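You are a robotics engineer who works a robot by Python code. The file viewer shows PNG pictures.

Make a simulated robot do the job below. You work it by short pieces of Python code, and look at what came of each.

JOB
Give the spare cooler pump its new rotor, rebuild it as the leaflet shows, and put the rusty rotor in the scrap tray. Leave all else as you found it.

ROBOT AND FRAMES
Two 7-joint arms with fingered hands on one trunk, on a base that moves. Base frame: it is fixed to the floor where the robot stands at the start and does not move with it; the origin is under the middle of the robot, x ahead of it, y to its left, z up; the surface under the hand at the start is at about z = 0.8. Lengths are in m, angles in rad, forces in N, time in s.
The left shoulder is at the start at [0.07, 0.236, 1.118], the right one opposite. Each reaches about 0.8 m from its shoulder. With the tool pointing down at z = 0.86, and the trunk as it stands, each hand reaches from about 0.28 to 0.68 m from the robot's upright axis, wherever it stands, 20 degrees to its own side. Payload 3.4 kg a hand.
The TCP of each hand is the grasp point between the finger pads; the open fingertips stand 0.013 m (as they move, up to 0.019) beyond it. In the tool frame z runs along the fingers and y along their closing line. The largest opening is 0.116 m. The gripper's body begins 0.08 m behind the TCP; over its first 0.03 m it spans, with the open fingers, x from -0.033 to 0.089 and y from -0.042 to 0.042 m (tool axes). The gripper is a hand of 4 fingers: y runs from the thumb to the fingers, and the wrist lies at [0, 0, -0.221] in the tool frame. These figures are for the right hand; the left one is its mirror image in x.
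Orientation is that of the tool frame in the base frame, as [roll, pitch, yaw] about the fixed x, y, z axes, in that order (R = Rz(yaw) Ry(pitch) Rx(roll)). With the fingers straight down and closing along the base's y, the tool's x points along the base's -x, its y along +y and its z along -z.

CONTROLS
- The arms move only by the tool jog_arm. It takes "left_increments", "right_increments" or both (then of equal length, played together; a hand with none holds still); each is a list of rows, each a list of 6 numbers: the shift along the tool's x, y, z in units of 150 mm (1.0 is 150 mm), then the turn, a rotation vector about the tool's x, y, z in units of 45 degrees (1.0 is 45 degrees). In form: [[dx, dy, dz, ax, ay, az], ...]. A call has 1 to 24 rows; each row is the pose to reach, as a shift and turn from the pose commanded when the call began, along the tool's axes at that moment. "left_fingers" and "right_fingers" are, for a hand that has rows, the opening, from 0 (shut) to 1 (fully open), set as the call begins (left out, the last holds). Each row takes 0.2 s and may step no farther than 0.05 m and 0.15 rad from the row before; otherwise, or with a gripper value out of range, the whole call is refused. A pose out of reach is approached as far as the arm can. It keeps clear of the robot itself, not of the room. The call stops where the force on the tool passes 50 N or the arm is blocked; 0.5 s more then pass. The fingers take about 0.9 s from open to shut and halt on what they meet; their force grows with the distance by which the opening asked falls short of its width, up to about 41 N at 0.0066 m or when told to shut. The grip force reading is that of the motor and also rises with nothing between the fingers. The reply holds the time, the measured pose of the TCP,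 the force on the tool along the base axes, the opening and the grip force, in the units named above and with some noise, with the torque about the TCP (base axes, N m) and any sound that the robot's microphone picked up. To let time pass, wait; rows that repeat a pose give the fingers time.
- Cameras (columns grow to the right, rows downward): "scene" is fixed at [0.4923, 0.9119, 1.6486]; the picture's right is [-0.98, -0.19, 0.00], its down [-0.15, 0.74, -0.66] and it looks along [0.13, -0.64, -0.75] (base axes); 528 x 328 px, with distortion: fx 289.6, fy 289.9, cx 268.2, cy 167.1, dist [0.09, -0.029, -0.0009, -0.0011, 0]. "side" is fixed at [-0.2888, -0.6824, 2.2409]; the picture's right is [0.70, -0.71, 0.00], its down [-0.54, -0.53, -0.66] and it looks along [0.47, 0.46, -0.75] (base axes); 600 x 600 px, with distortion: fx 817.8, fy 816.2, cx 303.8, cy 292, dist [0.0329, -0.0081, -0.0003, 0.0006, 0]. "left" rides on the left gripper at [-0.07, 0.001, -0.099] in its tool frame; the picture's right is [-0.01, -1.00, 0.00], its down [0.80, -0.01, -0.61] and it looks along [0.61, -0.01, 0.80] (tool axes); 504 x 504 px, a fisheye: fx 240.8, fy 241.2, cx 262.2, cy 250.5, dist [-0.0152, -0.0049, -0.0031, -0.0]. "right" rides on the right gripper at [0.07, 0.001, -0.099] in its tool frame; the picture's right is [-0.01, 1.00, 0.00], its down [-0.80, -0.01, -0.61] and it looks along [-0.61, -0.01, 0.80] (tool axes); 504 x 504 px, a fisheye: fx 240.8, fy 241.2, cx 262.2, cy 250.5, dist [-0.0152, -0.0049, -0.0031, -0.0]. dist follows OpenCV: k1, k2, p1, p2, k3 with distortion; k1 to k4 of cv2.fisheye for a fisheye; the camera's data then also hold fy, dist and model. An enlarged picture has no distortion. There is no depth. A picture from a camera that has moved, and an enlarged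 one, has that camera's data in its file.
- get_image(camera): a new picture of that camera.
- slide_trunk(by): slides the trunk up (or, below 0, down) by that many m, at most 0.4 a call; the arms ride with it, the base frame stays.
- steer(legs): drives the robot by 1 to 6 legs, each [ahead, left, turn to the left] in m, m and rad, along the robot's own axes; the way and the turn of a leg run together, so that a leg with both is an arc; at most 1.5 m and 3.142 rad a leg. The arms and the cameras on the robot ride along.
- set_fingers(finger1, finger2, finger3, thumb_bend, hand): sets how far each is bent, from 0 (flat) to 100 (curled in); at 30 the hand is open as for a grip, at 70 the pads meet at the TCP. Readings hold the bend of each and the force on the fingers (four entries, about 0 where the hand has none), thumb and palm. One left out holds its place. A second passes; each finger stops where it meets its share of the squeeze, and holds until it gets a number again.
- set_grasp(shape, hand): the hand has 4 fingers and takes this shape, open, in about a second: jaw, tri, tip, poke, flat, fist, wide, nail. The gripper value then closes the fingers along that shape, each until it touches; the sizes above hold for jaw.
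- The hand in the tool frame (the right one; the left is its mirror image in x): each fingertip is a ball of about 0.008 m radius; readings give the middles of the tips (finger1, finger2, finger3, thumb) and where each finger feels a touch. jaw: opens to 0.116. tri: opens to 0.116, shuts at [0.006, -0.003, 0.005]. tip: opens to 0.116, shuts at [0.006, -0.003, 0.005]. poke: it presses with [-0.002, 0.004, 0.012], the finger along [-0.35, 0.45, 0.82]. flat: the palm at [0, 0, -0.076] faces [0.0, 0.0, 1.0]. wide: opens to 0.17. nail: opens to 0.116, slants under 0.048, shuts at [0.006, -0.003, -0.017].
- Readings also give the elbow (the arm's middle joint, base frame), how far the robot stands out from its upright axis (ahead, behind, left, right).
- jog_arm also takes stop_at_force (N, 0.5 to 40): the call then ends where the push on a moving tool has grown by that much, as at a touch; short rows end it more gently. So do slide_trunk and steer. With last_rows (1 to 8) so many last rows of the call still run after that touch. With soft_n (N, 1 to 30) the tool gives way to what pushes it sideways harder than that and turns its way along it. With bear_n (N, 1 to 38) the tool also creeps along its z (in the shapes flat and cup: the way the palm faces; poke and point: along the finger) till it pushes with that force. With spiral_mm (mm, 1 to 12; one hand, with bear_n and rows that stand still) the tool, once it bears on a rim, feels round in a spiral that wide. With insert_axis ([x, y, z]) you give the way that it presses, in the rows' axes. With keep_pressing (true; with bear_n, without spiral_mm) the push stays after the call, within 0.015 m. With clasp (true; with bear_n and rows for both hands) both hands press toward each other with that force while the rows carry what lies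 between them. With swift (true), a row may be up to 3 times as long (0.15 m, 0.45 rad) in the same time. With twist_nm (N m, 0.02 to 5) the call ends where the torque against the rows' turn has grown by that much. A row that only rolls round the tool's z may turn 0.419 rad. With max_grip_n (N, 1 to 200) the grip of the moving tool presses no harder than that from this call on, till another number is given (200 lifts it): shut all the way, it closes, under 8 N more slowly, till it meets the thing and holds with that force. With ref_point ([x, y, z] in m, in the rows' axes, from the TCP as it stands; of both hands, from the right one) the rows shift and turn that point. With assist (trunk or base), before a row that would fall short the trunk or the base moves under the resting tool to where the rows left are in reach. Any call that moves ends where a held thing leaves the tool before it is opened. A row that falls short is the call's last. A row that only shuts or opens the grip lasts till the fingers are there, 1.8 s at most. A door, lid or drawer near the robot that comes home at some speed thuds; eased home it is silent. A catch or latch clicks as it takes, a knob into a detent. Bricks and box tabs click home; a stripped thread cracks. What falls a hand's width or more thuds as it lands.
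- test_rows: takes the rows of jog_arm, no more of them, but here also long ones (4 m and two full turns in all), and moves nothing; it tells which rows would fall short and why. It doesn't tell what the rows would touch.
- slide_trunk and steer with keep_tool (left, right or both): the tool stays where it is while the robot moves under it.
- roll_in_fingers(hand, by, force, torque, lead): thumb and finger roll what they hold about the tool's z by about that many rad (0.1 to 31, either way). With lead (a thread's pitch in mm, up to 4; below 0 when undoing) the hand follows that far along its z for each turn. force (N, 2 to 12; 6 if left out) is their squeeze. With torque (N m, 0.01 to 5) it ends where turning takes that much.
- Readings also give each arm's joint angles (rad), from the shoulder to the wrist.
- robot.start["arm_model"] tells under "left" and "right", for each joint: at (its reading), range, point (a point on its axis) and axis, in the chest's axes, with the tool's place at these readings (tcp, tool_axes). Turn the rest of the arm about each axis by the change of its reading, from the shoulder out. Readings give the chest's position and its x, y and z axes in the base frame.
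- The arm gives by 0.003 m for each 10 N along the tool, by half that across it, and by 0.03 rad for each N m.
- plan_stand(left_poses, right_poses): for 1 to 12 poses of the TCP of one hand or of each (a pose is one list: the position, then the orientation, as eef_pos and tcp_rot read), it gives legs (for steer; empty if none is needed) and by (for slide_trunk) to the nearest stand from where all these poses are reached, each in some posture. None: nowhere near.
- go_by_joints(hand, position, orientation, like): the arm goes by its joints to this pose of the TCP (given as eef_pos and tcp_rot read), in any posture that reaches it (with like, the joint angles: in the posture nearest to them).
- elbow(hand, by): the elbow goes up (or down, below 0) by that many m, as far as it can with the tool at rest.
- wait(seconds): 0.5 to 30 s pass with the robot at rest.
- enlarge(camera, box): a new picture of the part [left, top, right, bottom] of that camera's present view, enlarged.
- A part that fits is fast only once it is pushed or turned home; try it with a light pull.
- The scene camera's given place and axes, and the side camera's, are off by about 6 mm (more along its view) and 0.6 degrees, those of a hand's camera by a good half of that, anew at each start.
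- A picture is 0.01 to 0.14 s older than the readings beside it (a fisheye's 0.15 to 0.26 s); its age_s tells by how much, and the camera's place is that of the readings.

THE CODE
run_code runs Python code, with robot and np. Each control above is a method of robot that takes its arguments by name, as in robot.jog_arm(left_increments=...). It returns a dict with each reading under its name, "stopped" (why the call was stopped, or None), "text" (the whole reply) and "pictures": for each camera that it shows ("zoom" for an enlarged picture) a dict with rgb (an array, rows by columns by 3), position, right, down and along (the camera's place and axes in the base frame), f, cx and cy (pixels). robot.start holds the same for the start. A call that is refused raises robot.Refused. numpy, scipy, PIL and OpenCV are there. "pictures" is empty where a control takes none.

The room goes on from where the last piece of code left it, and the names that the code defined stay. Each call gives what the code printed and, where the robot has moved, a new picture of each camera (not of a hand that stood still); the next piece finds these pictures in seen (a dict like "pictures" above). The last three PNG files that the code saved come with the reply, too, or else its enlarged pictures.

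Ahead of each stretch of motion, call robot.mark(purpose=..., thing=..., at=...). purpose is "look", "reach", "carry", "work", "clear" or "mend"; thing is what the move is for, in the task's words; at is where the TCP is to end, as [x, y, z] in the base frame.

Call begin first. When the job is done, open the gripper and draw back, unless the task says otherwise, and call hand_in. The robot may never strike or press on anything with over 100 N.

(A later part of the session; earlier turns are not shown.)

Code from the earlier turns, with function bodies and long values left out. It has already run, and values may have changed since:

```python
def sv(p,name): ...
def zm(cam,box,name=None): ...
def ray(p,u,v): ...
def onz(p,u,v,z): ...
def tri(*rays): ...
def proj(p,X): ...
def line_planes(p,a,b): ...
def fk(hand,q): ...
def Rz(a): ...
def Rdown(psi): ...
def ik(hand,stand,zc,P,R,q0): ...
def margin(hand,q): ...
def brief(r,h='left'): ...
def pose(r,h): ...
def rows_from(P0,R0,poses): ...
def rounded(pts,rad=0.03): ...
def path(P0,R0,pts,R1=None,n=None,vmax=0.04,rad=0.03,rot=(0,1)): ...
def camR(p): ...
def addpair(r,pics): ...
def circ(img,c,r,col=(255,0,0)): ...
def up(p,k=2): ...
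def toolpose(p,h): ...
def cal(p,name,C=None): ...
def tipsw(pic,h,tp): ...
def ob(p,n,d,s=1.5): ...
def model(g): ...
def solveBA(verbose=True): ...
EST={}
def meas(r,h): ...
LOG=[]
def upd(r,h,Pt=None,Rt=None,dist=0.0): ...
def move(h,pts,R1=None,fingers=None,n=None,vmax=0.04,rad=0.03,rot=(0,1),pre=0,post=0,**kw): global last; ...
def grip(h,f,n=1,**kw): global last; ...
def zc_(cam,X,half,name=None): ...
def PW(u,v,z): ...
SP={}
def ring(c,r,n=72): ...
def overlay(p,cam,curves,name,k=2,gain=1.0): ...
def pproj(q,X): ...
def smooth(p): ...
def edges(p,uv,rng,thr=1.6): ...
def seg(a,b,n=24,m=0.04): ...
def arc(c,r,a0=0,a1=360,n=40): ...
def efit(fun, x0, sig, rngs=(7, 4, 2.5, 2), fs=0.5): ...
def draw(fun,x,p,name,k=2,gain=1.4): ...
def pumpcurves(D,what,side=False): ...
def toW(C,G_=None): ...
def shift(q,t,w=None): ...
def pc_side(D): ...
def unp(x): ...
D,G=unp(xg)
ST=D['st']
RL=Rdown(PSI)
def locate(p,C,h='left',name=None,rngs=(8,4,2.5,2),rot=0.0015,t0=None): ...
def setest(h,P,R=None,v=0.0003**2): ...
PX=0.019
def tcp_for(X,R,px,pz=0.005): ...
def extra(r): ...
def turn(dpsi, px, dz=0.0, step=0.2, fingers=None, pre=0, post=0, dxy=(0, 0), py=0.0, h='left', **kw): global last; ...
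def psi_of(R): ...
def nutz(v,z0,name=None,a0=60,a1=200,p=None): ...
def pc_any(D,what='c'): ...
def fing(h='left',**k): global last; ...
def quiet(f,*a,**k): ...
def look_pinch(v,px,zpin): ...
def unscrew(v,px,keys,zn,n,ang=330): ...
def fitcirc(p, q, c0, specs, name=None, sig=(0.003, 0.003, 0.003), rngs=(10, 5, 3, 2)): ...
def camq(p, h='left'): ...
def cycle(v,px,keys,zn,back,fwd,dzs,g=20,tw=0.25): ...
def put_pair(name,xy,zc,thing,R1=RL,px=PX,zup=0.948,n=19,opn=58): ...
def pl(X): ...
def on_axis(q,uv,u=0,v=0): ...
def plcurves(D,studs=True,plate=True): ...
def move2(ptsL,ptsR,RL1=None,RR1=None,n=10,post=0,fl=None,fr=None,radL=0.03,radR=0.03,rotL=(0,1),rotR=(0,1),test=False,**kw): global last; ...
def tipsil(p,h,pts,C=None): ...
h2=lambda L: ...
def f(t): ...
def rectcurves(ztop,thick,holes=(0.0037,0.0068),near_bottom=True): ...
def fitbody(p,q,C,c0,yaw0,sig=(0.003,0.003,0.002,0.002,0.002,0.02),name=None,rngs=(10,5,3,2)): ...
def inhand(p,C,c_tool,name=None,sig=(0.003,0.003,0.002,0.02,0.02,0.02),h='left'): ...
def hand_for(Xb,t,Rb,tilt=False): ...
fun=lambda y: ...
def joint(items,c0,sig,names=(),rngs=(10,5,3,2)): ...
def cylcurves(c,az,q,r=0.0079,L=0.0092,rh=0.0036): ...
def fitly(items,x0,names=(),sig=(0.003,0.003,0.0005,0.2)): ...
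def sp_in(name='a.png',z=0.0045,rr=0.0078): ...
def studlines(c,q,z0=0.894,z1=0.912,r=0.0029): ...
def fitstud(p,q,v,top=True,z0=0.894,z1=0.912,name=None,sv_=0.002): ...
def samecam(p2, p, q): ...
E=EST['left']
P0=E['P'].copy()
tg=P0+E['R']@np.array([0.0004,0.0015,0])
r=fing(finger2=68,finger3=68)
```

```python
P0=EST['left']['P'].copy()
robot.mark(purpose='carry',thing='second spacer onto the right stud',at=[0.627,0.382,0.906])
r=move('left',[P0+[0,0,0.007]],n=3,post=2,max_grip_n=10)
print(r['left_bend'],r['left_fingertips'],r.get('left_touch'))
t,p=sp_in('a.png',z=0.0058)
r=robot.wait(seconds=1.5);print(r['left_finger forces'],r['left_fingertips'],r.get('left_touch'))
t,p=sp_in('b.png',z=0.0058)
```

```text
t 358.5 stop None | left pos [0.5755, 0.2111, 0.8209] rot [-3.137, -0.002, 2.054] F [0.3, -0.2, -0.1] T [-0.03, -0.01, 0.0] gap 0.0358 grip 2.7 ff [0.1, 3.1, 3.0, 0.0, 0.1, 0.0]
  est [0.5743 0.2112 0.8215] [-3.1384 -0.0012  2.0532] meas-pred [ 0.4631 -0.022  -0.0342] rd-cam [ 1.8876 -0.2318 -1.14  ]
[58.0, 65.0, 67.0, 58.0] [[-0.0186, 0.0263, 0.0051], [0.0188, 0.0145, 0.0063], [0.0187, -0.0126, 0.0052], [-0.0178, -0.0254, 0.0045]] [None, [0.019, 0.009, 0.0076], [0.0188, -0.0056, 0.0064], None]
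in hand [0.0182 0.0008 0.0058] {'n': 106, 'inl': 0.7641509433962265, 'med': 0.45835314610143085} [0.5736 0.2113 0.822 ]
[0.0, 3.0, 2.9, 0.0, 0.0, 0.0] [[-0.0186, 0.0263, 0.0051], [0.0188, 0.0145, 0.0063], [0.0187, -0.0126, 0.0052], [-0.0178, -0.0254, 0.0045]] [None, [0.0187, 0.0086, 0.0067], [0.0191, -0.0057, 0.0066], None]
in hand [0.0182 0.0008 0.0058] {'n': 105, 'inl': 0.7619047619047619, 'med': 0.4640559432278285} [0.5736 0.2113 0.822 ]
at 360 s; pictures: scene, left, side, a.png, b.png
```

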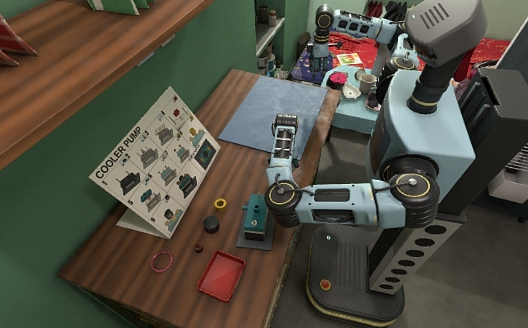

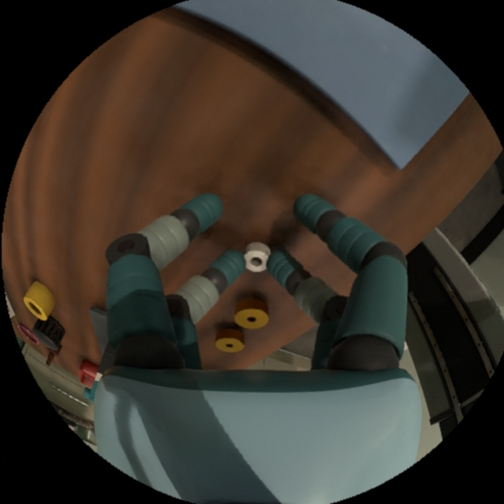

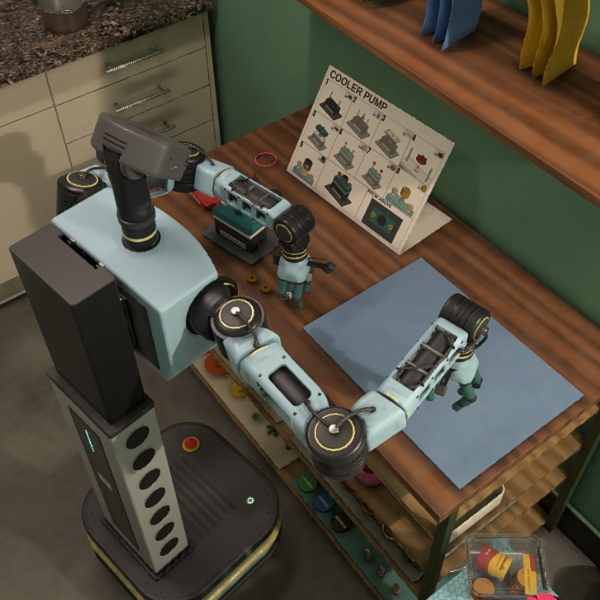

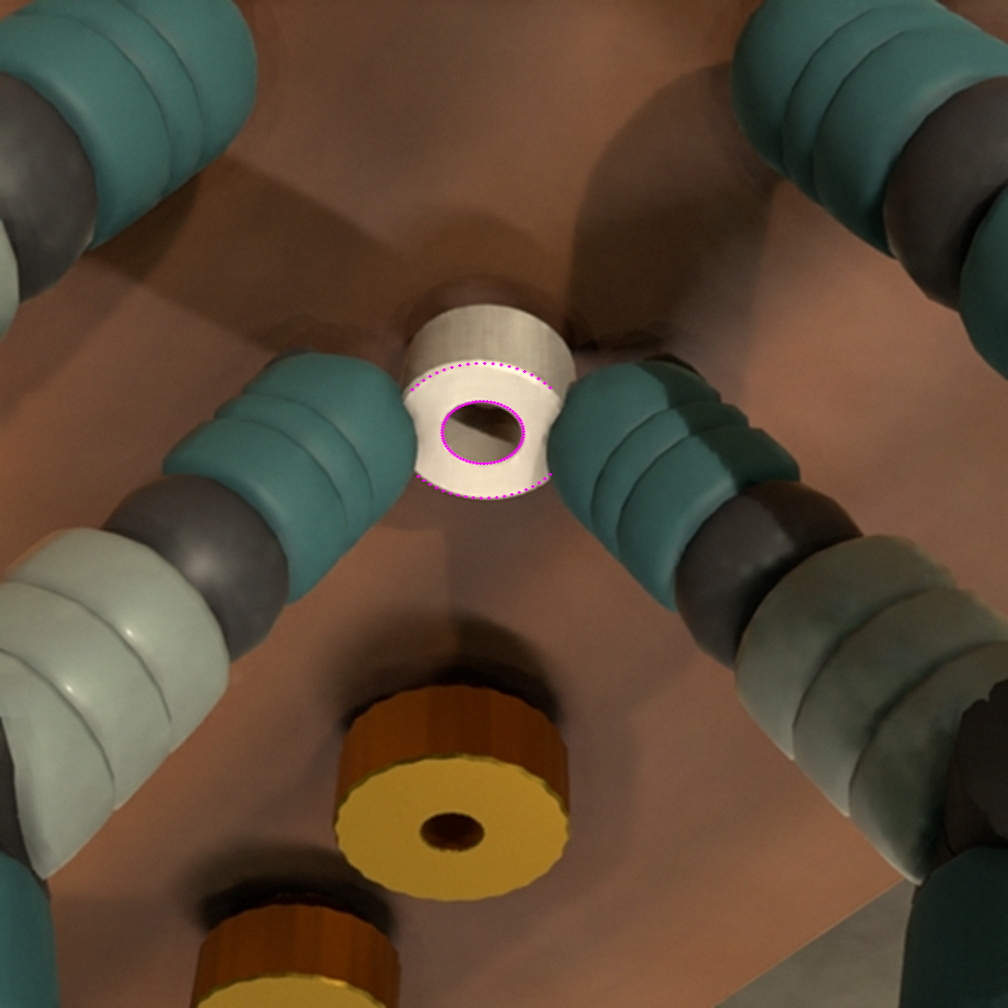

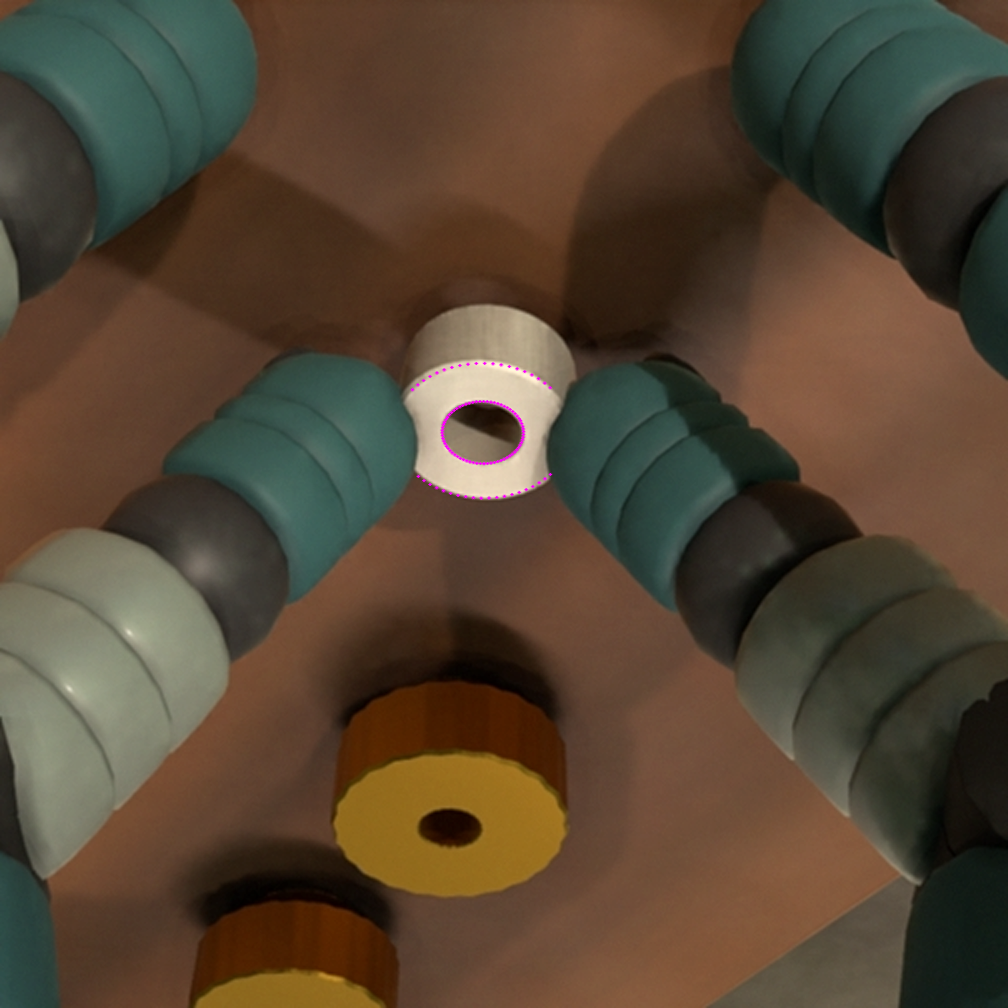

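```python
sp_t=np.array([0.0189,0.0004,0.0066])
S=PW(0,-ST,0.9143)
tg=S-RL@sp_t; tg[2]=0.9335
P0=EST['left']['P'].copy()
r=move('left',[(P0[0]+0.003,P0[1]+0.002,0.84),(0.622,0.335,0.945),(tg[0],tg[1]-0.002,0.943),tg],RL,n=20,rad=0.03,post=3,rot=(0.1,0.8))
if not r['stopped']:
    t,p=sp_in('c.png',z=0.0066)
    p=zm('left',[150,130,370,350])
    P,R,q,x,inf=locate(p,pumpcurves(D,'cw'),name='a.png');print(P,np.degrees(psi_of(R)),inf)
    print('spacer',pl(P+R@t))
    ps=zc_('side',PW(0,-ST,0.915),14,'b.png')
```

```text
t 364.7 stop None | left pos [0.6273, 0.3815, 0.9334] rot [3.141, -0.001, 1.653] F [-0.5, -0.1, -0.8] T [-0.02, 0.01, 0.0] gap 0.0358 grip 2.6 ff [0.1, 3.0, 2.9, 0.0, 0.0, 0.0]
  est [0.6272 0.382  0.9335] [-3.1414 -0.0008  1.6538] meas-pred [0.6153 0.2416 0.0254] rd-cam [-0.1451 -1.0568 -0.2508]
in hand [0.0188 0.0008 0.0066] {'n': 106, 'inl': 0.7452830188679245, 'med': 0.5959710261000168} [0.6274 0.3826 0.9337]
[0.6282 0.3821 0.9331] 94.70430337853728 {'n': 152, 'inl': 0.9013157894736842, 'med': 0.28844113149456907}
spacer [ 0.0018 -0.0476  0.9265]
at 365 s; pictures: scene, left, side, c.png, a.png, b.png
```

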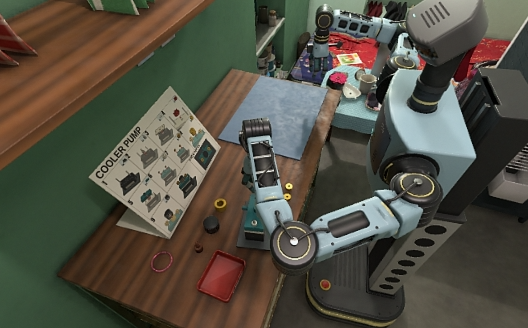

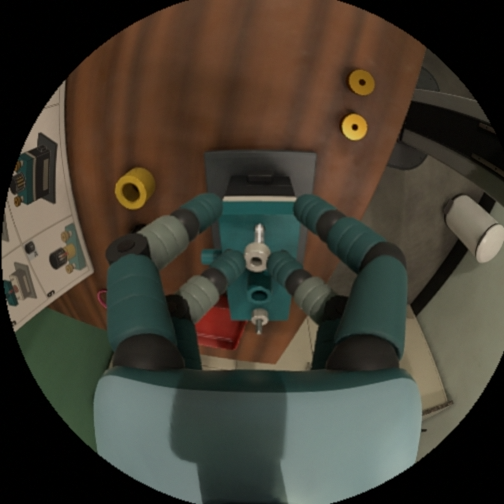

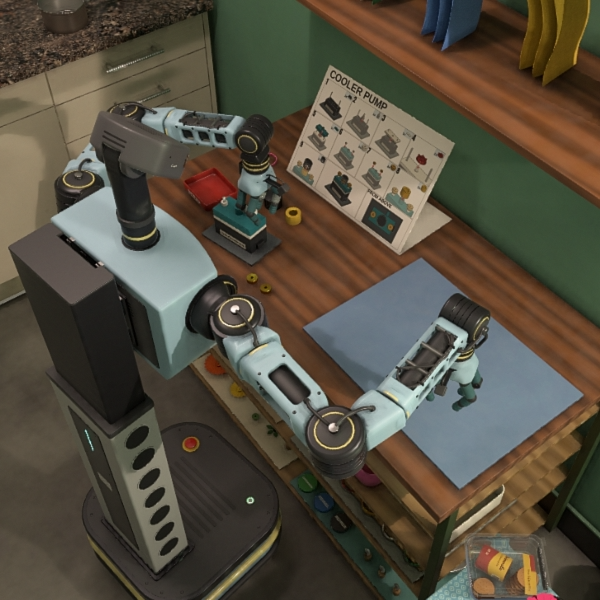

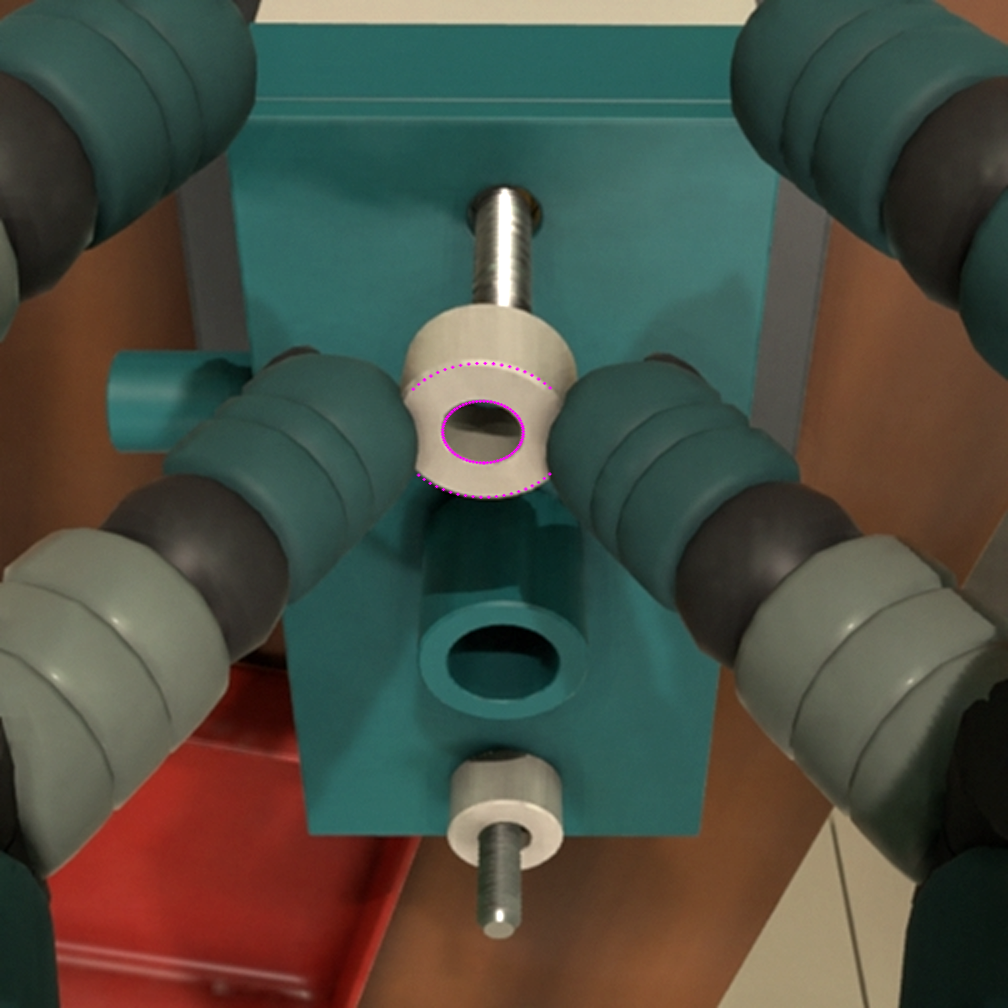

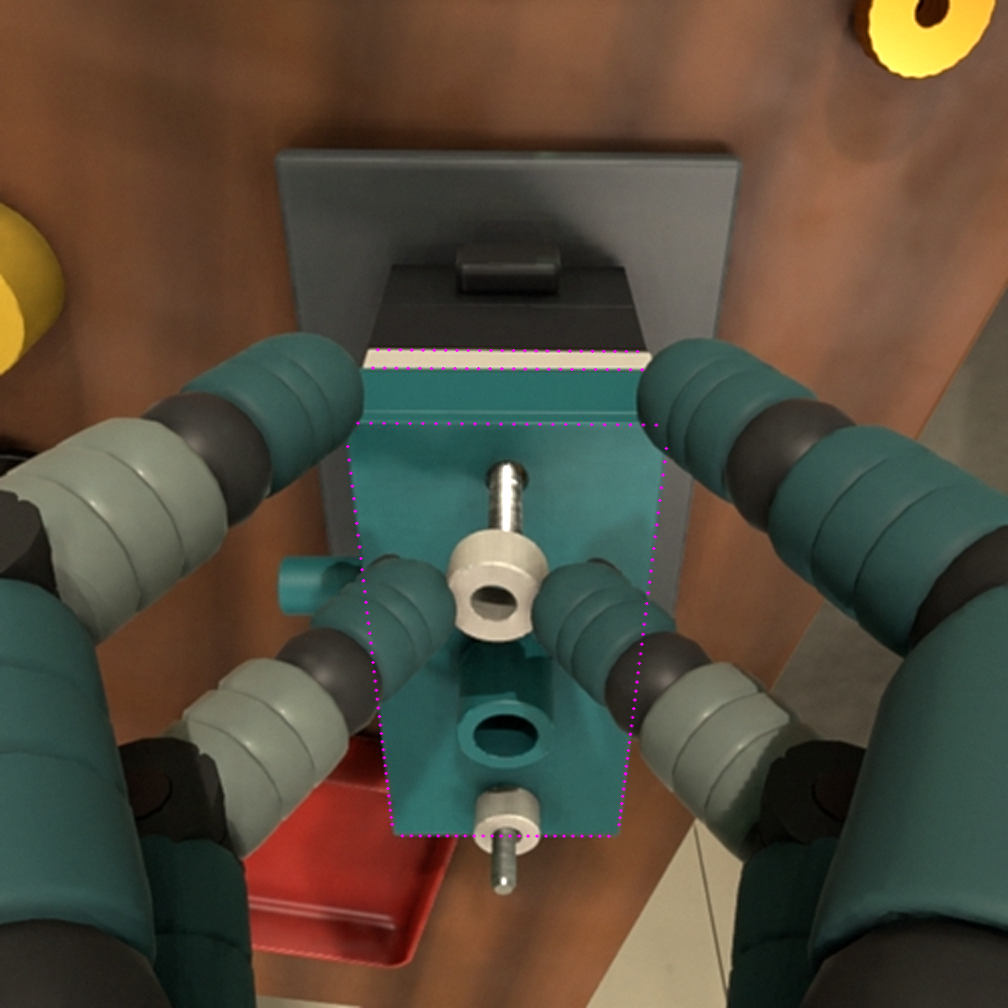

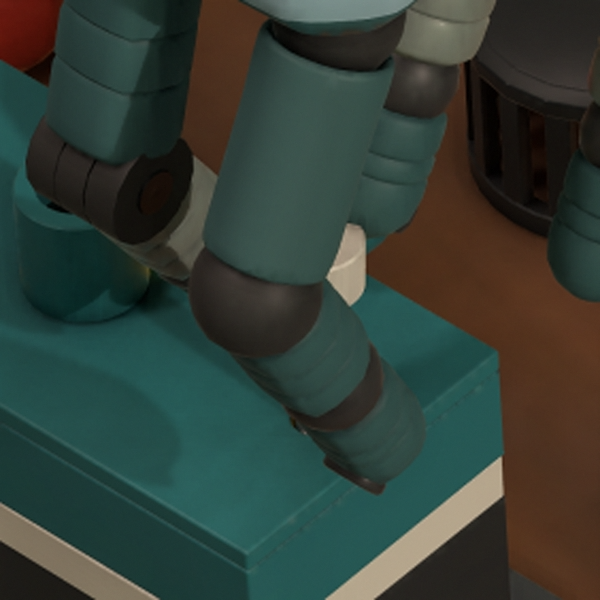

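```python
r=robot.wait(seconds=1.0);brief(r)
t,p=sp_in('c.png',z=0.0066)
p=zm('left',[150,130,370,350])
P,R,q,x,inf=locate(p,pumpcurves(D,'cw'));print(P,np.degrees(psi_of(R)),inf)
print('spacer',pl(P+R@t))
```

```text
t 365.7 stop None | left pos [0.6273, 0.3814, 0.9334] rot [3.141, -0.001, 1.653] F [0.4, -0.7, -0.7] T [0.04, 0.0, 0.01] gap 0.0358 grip 2.9 ff [0.0, 2.8, 2.9, 0.0, 0.0, 0.0]
in hand [0.0188 0.0008 0.0066] {'n': 106, 'inl': 0.7547169811320755, 'med': 0.5948945335059452} [0.6275 0.3825 0.9337]
[0.6282 0.3821 0.9331] 94.70612463024376 {'n': 153, 'inl': 0.9084967320261438, 'med': 0.2845286622034502}
spacer [ 0.0018 -0.0476  0.9266]
at 366 s; pictures: scene, side, c.png
```

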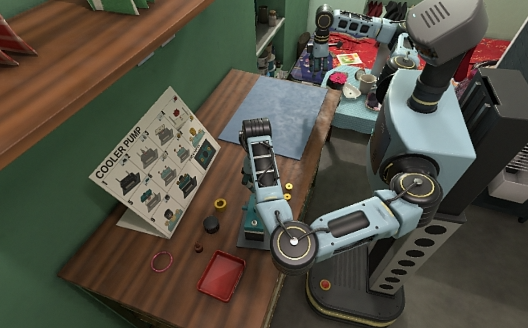

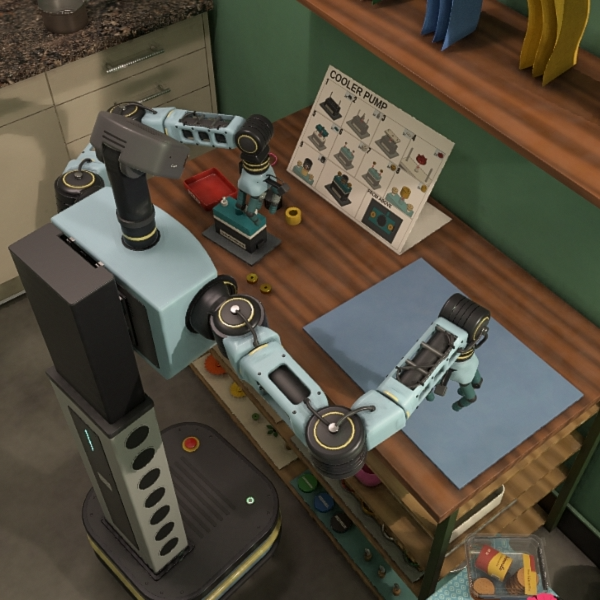

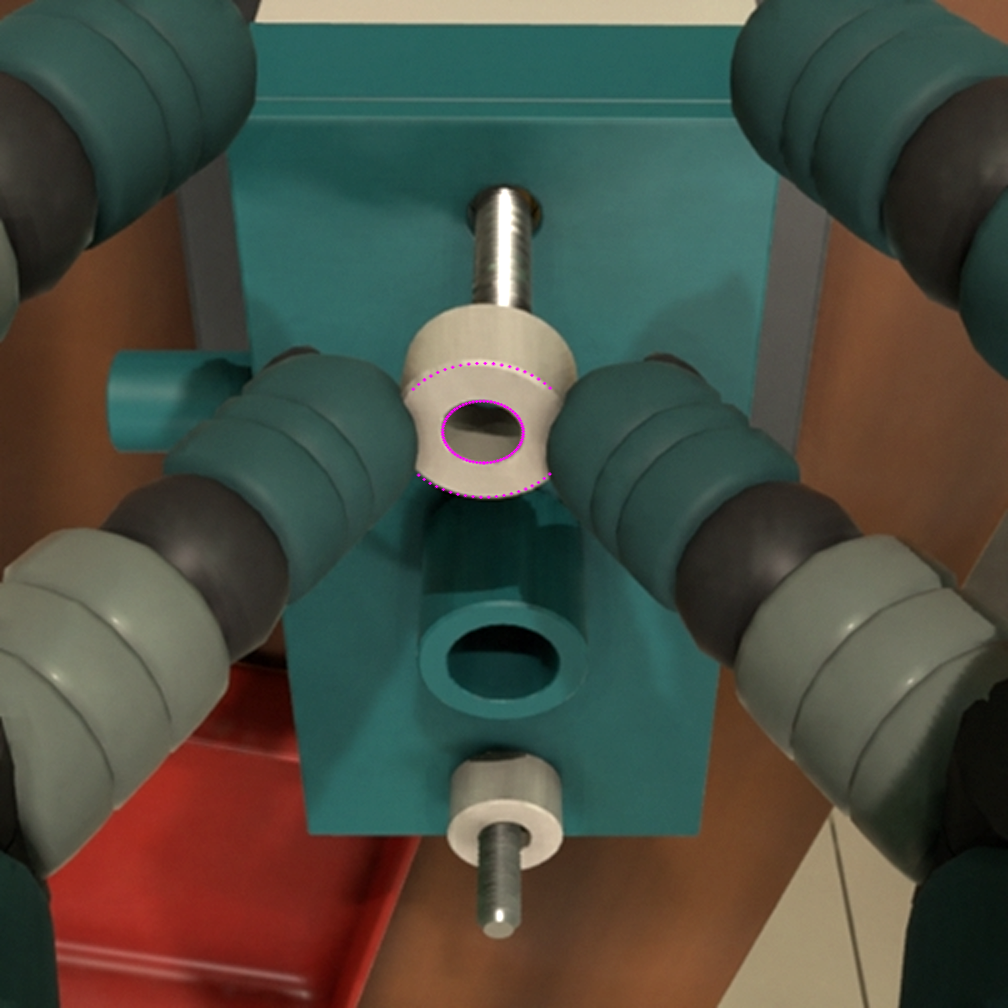

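```python
setest('left',P)
P0=EST['left']['P'].copy()
tg=P0+Rz(G['yaw'])@np.array([-0.0008,-0.0002,0])
robot.mark(purpose='carry',thing='second spacer onto the right stud',at=[tg[0],tg[1],0.9068])
r=move('left',[np.r_[tg[:2],P0[2]-0.0012],np.r_[tg[:2],0.9045]],n=11,rad=0.001,stop_at_force=2.0)
t,p=sp_in('a.png',z=0.0062)
```

```text
t 368.6 stop stopped in row 11 (left hand): the force on the tool changed by as much as was asked; the commanded pose now lies on the row's line, as far along as the tool got | left pos [0.6264, 0.3813, 0.9063] rot [3.141, -0.001, 1.653] F [0.0, 0.3, 1.8] T [0.04, 0.01, -0.01] gap 0.0358 grip 3.1 ff [0.0, 4.3, 2.9, 0.0, 0.1, 0.0]
  >> ["stopped in row 11 (left hand): the force on the tool changed by as much as was asked; the commanded pose now lies on the row's line, as far along as the tool got"]
  est [0.6261 0.3815 0.9064] [-3.1414 -0.001   1.6537] meas-pred [-1.2841 -0.3601  1.9018] rd-cam [ 0.5964 -0.3961 -0.2036]
in hand [0.019  0.0009 0.0062] {'n': 106, 'inl': 0.7264150943396226, 'med': 0.4766482283870638} [0.6258 0.3817 0.9065]
at 369 s; pictures: scene, left, side, a.png
```

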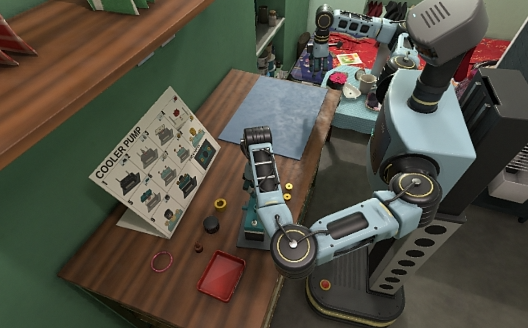

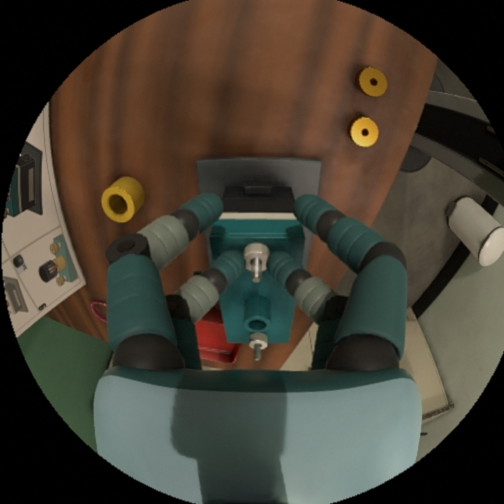

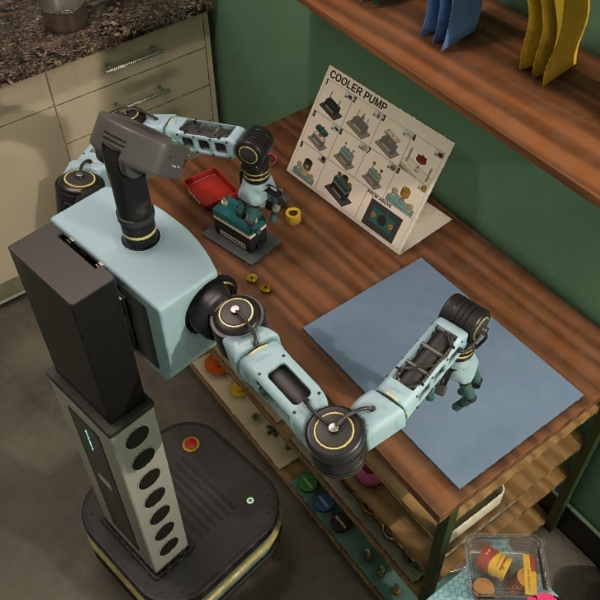

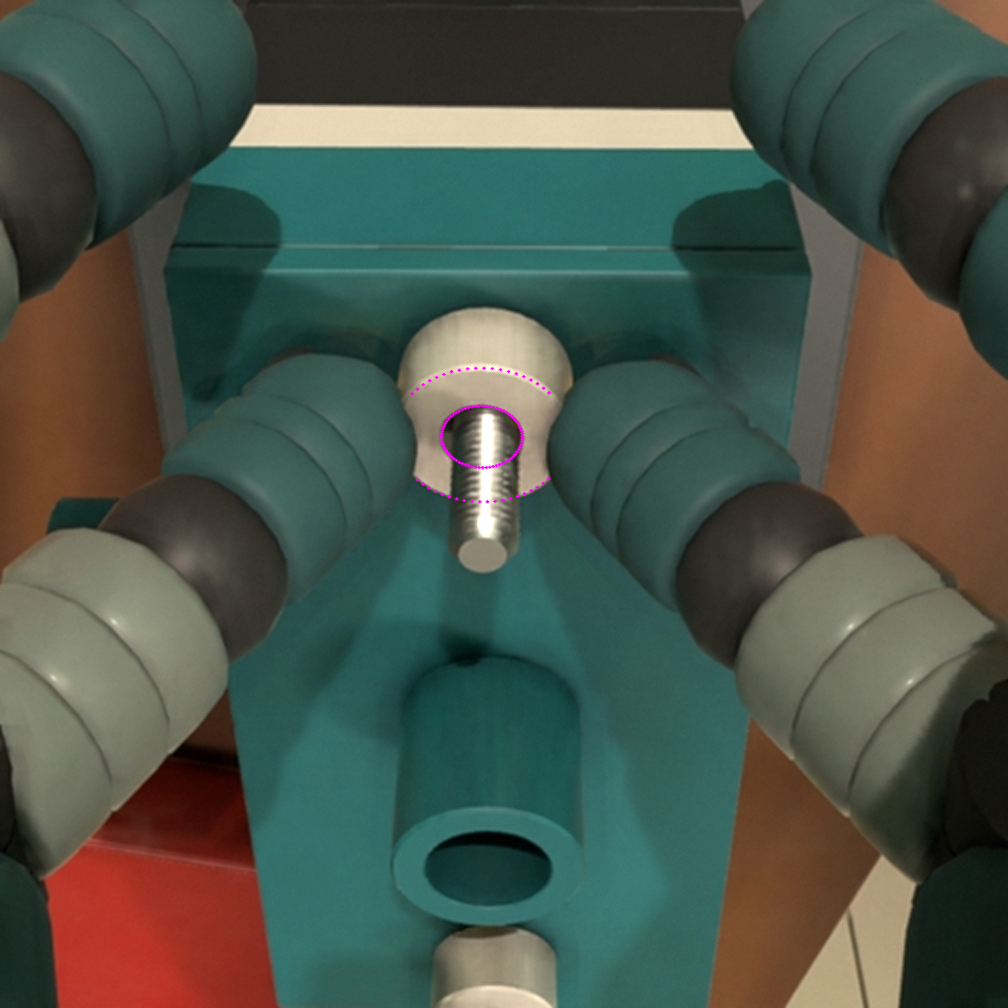

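```python
for h,r in LOG:
    if h=='left' and 25<r['time']<175:
        print(r['time'],r['left_eef_pos'],round(np.degrees(r['left_tcp_rot'][2])),'T',r['left_torque'][2],'Fz',r['left_ft_force'][2],r['left_bend'],r['left_finger forces'][:4],(r['stopped'] or '')[:40])
rr=[r for h,r in LOG if h=='left' and r['left_bend'][0]<3]
print(rr[0]['left_fingertips'],rr[-1]['left_fingertips'])
p=zm('side',[290,120,400,230],'a.png')
p=zm('scene',[130,140,230,240],'b.png')
```

```text
26.4 [0.6227, 0.4462, 0.9478] 95 T -0.04 Fz 0.0 [65.0, 64.0, 63.0, 64.0] [6.4, 9.1, 6.7, 0.0] 
28.8 [0.7633, 0.4047, 0.8268] 95 T 0.02 Fz 0.9 [65.0, 64.0, 64.0, 64.0] [7.6, 9.7, 8.2, 0.1] 
30.4 [0.7612, 0.4042, 0.8217] 95 T 0.02 Fz -0.1 [65.0, 64.0, 63.0, 64.0] [7.3, 10.2, 7.7, 0.0] stopped in row 5 (left hand): the force 
33.7 [0.6293, 0.404, 0.9522] 95 T 0.01 Fz 0.2 [52.0, 52.0, 52.0, 52.0] [0.1, 0.1, 0.1, 0.0] 
36.2 [0.6272, 0.4038, 0.9312] 95 T -0.01 Fz 0.3 [56.0, 56.0, 56.0, 56.0] [0.0, 0.0, 0.0, 0.0] 
37.9 [0.6275, 0.3801, 0.9162] 95 T -0.01 Fz 0.0 [57.0, 57.0, 57.0, 57.0] [0.0, 0.0, 0.0, 0.1] 
43.0 [0.6283, 0.3796, 0.9144] 95 T 0.0 Fz -0.9 [71.0, 63.0, 64.0, 72.0] [0.0, 11.7, 11.6, 0.1] 
49.1 [0.6471, 0.4016, 0.9165] -175 T -0.02 Fz -2.4 [71.0, 63.0, 64.0, 72.0] [0.0, 12.7, 12.6, 0.0] 
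63.9 [0.6091, 0.4058, 0.9165] -20 T -0.02 Fz 0.5 [59.0, 59.0, 59.0, 58.0] [0.1, 0.0, 0.0, 0.1] 
68.8 [0.6439, 0.4022, 0.9167] -175 T -0.07 Fz 0.7 [73.0, 64.0, 64.0, 66.0] [0.1, 14.2, 12.7, 0.0] 
76.1 [0.6424, 0.4113, 0.917] -145 T 0.02 Fz 0.5 [0.0, 57.0, 57.0, 5.0] [0.0, 0.1, 0.0, 0.0] 
82.1 [0.6443, 0.4018, 0.9187] -175 T -0.06 Fz 0.1 [0.0, 63.0, 62.0, 5.0] [0.0, 3.5, 2.9, 0.1] 
87.2 [0.6421, 0.4108, 0.9175] -145 T 0.0 Fz 0.6 [0.0, 59.0, 59.0, 5.0] [0.0, 0.0, 0.0, 0.0] 
93.1 [0.6452, 0.4023, 0.9175] -175 T 0.02 Fz 1.1 [0.0, 62.0, 62.0, 5.0] [0.0, 2.7, 3.2, 0.0] 
98.1 [0.64, 0.4107, 0.9177] -145 T 0.0 Fz -0.1 [0.0, 59.0, 59.0, 5.0] [0.0, 0.0, 0.0, 0.1] 
103.6 [0.6447, 0.4021, 0.919] -175 T 0.0 Fz 0.0 [0.0, 62.0, 62.0, 5.0] [0.0, 2.8, 3.0, 0.0] 
105.6 [0.6443, 0.4018, 0.9362] -175 T 0.03 Fz -0.6 [0.0, 62.0, 62.0, 5.0] [0.0, 2.8, 2.8, 0.0] 
109.7 [0.5466, 0.3069, 0.8209] 95 T 0.03 Fz -0.2 [0.0, 62.0, 62.0, 5.0] [0.0, 2.8, 2.7, 0.1] 
111.2 [0.545, 0.3053, 0.8162] 95 T 0.03 Fz 0.6 [0.0, 62.0, 62.0, 5.0] [0.0, 2.6, 2.5, 0.0] stopped in row 5 (left hand): the force 
112.4 [0.5449, 0.3053, 0.8165] 95 T 0.01 Fz 0.1 [0.0, 56.0, 56.0, 5.0] [0.1, 0.0, 0.0, 0.0] 
116.5 [0.6027, 0.4867, 0.9152] 35 T 0.02 Fz 0.1 [0.0, 56.0, 56.0, 5.0] [0.1, 0.0, 0.0, 0.0] 
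122.0 [0.6355, 0.4974, 0.9168] -175 T -0.04 Fz 2.9 [0.0, 62.0, 62.0, 5.0] [0.0, 8.4, 8.4, 0.0] 
127.3 [0.6301, 0.5109, 0.9154] -130 T -0.01 Fz -0.5 [0.0, 59.0, 59.0, 5.0] [0.1, 0.1, 0.1, 0.1] 
132.7 [0.6349, 0.5044, 0.9166] -160 T -0.02 Fz 1.4 [0.0, 63.0, 61.0, 5.0] [0.0, 4.2, 4.1, 0.1] 
137.9 [0.6299, 0.5093, 0.9162] -130 T 0.01 Fz 0.5 [0.0, 59.0, 59.0, 5.0] [0.0, 0.0, 0.0, 0.1] 
143.3 [0.6358, 0.5016, 0.9163] -160 T -0.05 Fz 0.4 [0.0, 62.0, 63.0, 5.0] [0.0, 4.6, 4.7, 0.1] 
144.5 [0.6356, 0.5019, 0.9171] -160 T 0.01 Fz -0.1 [0.0, 62.0, 63.0, 5.0] [0.0, 4.4, 4.4, 0.0] stopped in row 3 (left hand): the force 
149.4 [0.629, 0.5082, 0.9173] -130 T 0.01 Fz 0.1 [0.0, 59.0, 59.0, 5.0] [0.0, 0.1, 0.0, 0.1] 
154.9 [0.6355, 0.5017, 0.9176] -160 T 0.03 Fz -0.1 [0.0, 61.0, 63.0, 5.0] [0.0, 3.6, 3.3, 0.0] 
156.9 [0.6346, 0.5009, 0.937] -160 T 0.02 Fz -0.2 [0.0, 61.0, 63.0, 5.0] [0.0, 3.4, 3.5, 0.0] 
161.8 [0.5471, 0.2601, 0.821] 95 T 0.02 Fz 0.1 [0.0, 61.0, 63.0, 5.0] [0.1, 3.3, 3.2, 0.1] 
163.3 [0.5456, 0.2612, 0.8179] 95 T -0.03 Fz -1.0 [0.0, 61.0, 63.0, 5.0] [0.0, 3.4, 3.4, 0.0] stopped in row 5 (left hand): the force 
164.5 [0.547, 0.2607, 0.8178] 95 T -0.03 Fz 1.2 [0.0, 59.0, 59.0, 5.0] [0.0, 0.0, 0.0, 0.0] 
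167.7 [0.6284, 0.3815, 0.9047] 95 T 0.0 Fz -0.2 [0.0, 59.0, 59.0, 5.0] [0.0, 0.0, 0.0, 0.1] 
168.4 [0.6277, 0.3807, 0.9052] 95 T 0.0 Fz -0.6 [0.0, 59.0, 59.0, 5.0] [0.0, 0.0, 0.1, 0.0] 
171.3 [0.6271, 0.3805, 0.937] 95 T 0.0 Fz 1.1 [0.0, 66.0, 66.0, 5.0] [0.0, 4.3, 4.5, 0.0] 
174.4 [0.5476, 0.2202, 0.8201] 95 T 0.01 Fz 0.2 [0.0, 66.0, 66.0, 5.0] [0.1, 4.0, 4.2, 0.0] 
[[-0.0191, 0.0942, -0.0133], [0.0195, 0.027, 0.005], [0.0199, -0.027, 0.0039], [-0.018, -0.0924, -0.0114]] [[-0.0196, 0.0937, -0.0136], [0.0188, 0.0207, 0.0049], [0.0201, -0.0214, 0.0046], [-0.018, -0.0924, -0.0114]]
at 369 s; pictures: a.png, b.png
```

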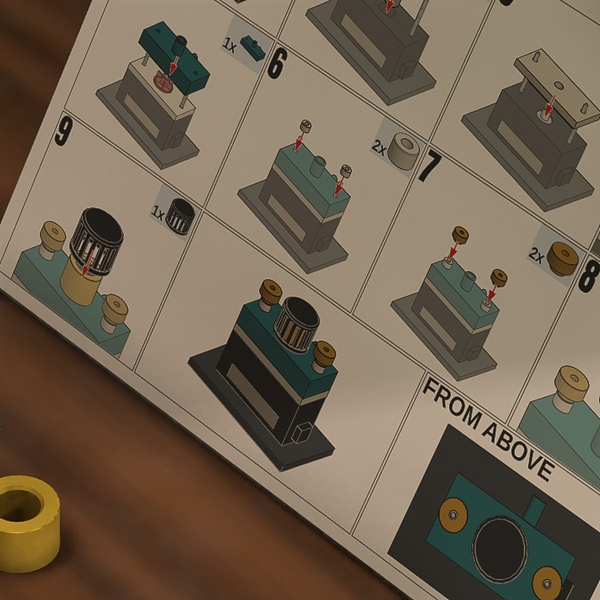

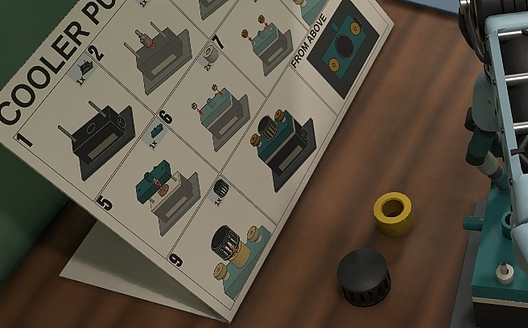

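```python
P0=EST['left']['P'].copy()
robot.mark(purpose='clear',thing='second spacer',at=[P0[0],P0[1],0.93])
r=fing(finger2=57,finger3=57,finger1=0,thumb_bend=0)
tg=tcp_for((SP['nutL'][0],SP['nutL'][1],0),RL,PX);tg[2]=0.8165
robot.mark(purpose='reach',thing='first thumb nut',at=tg.tolist())
r=move('left',[(P0[0],P0[1]-0.002,0.93),(0.595,0.325,0.925),(tg[0],tg[1],0.865),tg],RL,n=14,rad=0.025,post=2,max_grip_n=20)
print(r['left_bend'],r['left_fingertips'])
NS=[(0,0.01275,-60,60),(0,0.01275,120,240),(0,0.0036,0,360)]
def nut_in(name='a.png',z=0.0012,sz=0.00001,box=[190,200,330,340]):
    p=zm('left',box)
    q=cal(p,'left');Pt,Rt=toolpose(p,'left')
    y2,inf=fitcirc(p,q,Pt+Rt@np.array([PX,0,z]),NS,name,sig=(0.003,0.003,sz));t=Rt.T@(y2-Pt);print('in hand',t,inf,Pt);return t,p
t,p=nut_in(z=EST['left']['P'][2]-0.815)
ps=zc_('side',PW(0,0,0.9),30,'b.png')
```

```text
fing t 370.0 bend [42.0, 58.0, 60.0, 34.0] ff [0.1, 0.0, 0.0, 0.0, 0.0, 0.1] F [-0.8, -0.7, -0.1] tips [[-0.0192, 0.0488, 0.0049], [0.0186, 0.0245, 0.0051], [0.0193, -0.0217, 0.0052], [-0.0177, -0.0701, 0.0015]] touch None None
t 373.4 stop None | left pos [0.5465, 0.2603, 0.816] rot [-3.141, -0.001, 1.653] F [-0.4, -0.4, 0.2] T [0.01, 0.01, 0.01] gap 0.1688 grip 0.0 ff [0.0, 0.1, 0.1, 0.0, 0.0, 0.1]
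  est [0.5461 0.2611 0.8164] [-3.141  -0.0006  1.6539] meas-pred [ 0.3528 -0.0614 -0.1019] rd-cam [ 0.6229 -1.5727 -0.7962]
[0.0, 56.0, 56.0, 1.0] [[-0.0192, 0.0919, -0.0108], [0.0195, 0.0279, 0.005], [0.0195, -0.0284, 0.0048], [-0.0182, -0.0919, -0.0119]]
in hand [0.019  0.0001 0.0014] {'n': 120, 'inl': 0.775, 'med': 0.5499812298449497} [0.5459 0.2619 0.8168]
at 373 s; pictures: scene, left, side, a.png, b.png
```

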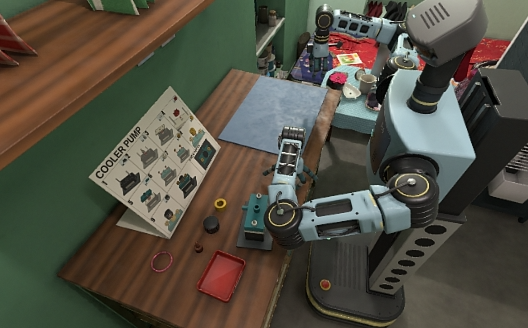

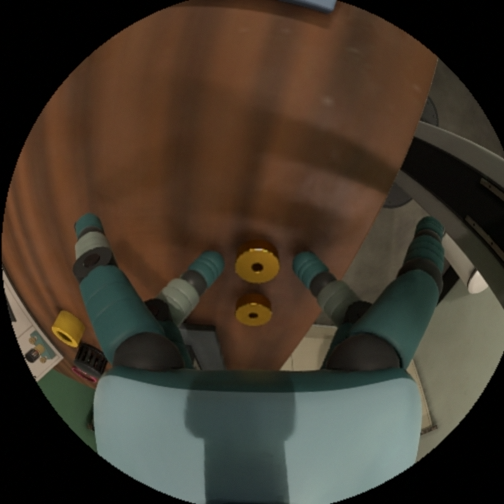

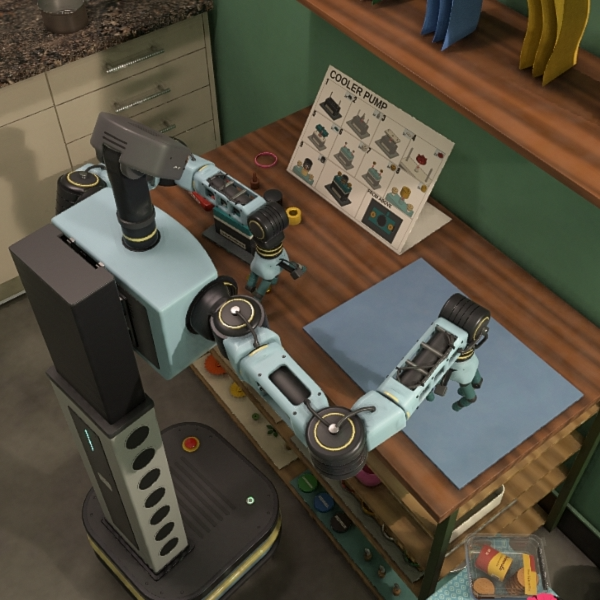

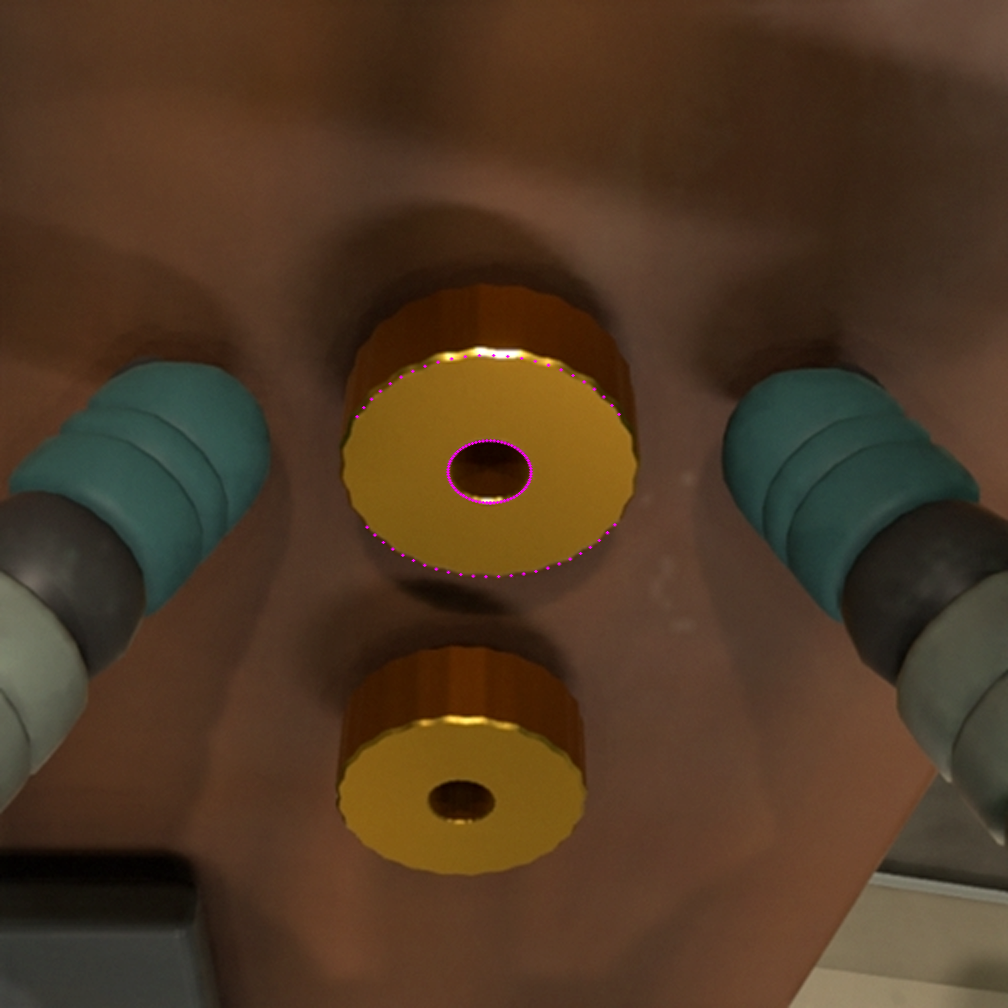

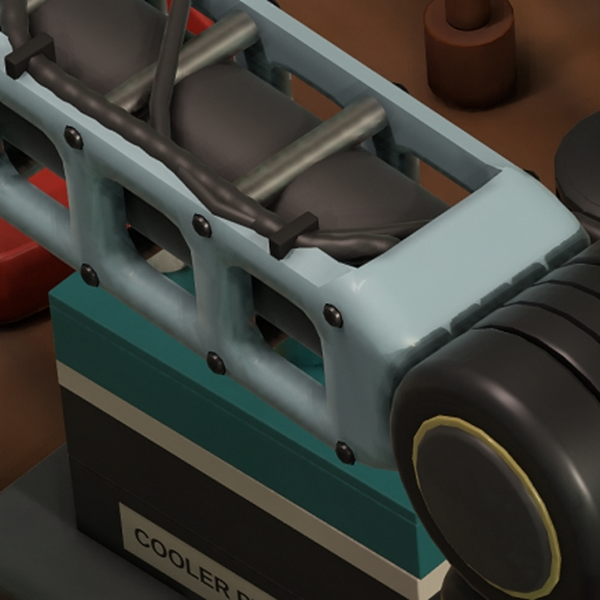

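```python
r=fing(finger2=70,finger3=70)
t,p=nut_in('c.png',z=0.0014)
R200=Rdown(np.radians(200))
S=PW(0.0003,ST,0.9143)
tg=S-R200@t; tg[2]=0.9338
robot.mark(purpose='carry',thing='first thumb nut onto the left stud',at=[tg[0],tg[1],0.919])
P0=EST['left']['P'].copy()
r=move('left',[(P0[0]+0.002,P0[1]+0.002,0.86),(0.60,0.345,0.948),(tg[0],tg[1]-0.004,0.947),tg],R200,n=21,rad=0.04,post=3,rot=(0.12,0.95))
if not r['stopped']:
    t,p=nut_in('c.png',z=0.0014)
    p=zm('left',[130,130,390,390])
    P,R,q,x,inf=locate(p,pc_any(D),name='a.png');print(P,np.degrees(psi_of(R)),inf)
    print('nut',pl(P+R@t))
    ps=zc_('side',PW(0,ST,0.917),14,'b.png')
```

```text
fing t 374.6 bend [0.0, 63.0, 62.0, 1.0] ff [0.0, 5.0, 5.2, 0.1, 0.1, 0.0] F [-0.6, -1.0, 1.3] tips [[-0.0192, 0.0919, -0.0108], [0.0184, 0.0167, 0.0075], [0.0194, -0.0183, 0.0068], [-0.0182, -0.0919, -0.0119]] touch [None, [0.019, 0.0117, 0.0071], [0.0176, -0.0127, 0.0074], None] None
in hand [ 0.019  -0.0009  0.0014] {'n': 119, 'inl': 0.8823529411764706, 'med': 0.5273442747255787} [0.5457 0.2619 0.8173]
t 379.5 stop None | left pos [0.6358, 0.5021, 0.9341] rot [3.139, 0.002, -2.796] F [-0.4, 0.6, -1.6] T [0.03, -0.02, 0.0] gap 0.1687 grip 4.8 ff [0.1, 5.1, 5.1, 0.1, 0.0, 0.1]
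  est [0.6361 0.5024 0.9338] [ 3.1401  0.0008 -2.7939] meas-pred [ 0.808  -0.9821  0.0298] rd-cam [-0.8854 -0.2126  0.5403]
in hand [ 0.0186 -0.0007  0.0014] {'n': 120, 'inl': 0.9, 'med': 0.31141853799580477} [0.6367 0.5023 0.9336]
[0.6367 0.5055 0.9342] 199.9283146472966 {'n': 199, 'inl': 0.7889447236180904, 'med': 0.2822604100555601}
nut [0.0021 0.0503 0.9328]
at 380 s; pictures: scene, left, side, c.png, a.png, b.png
```

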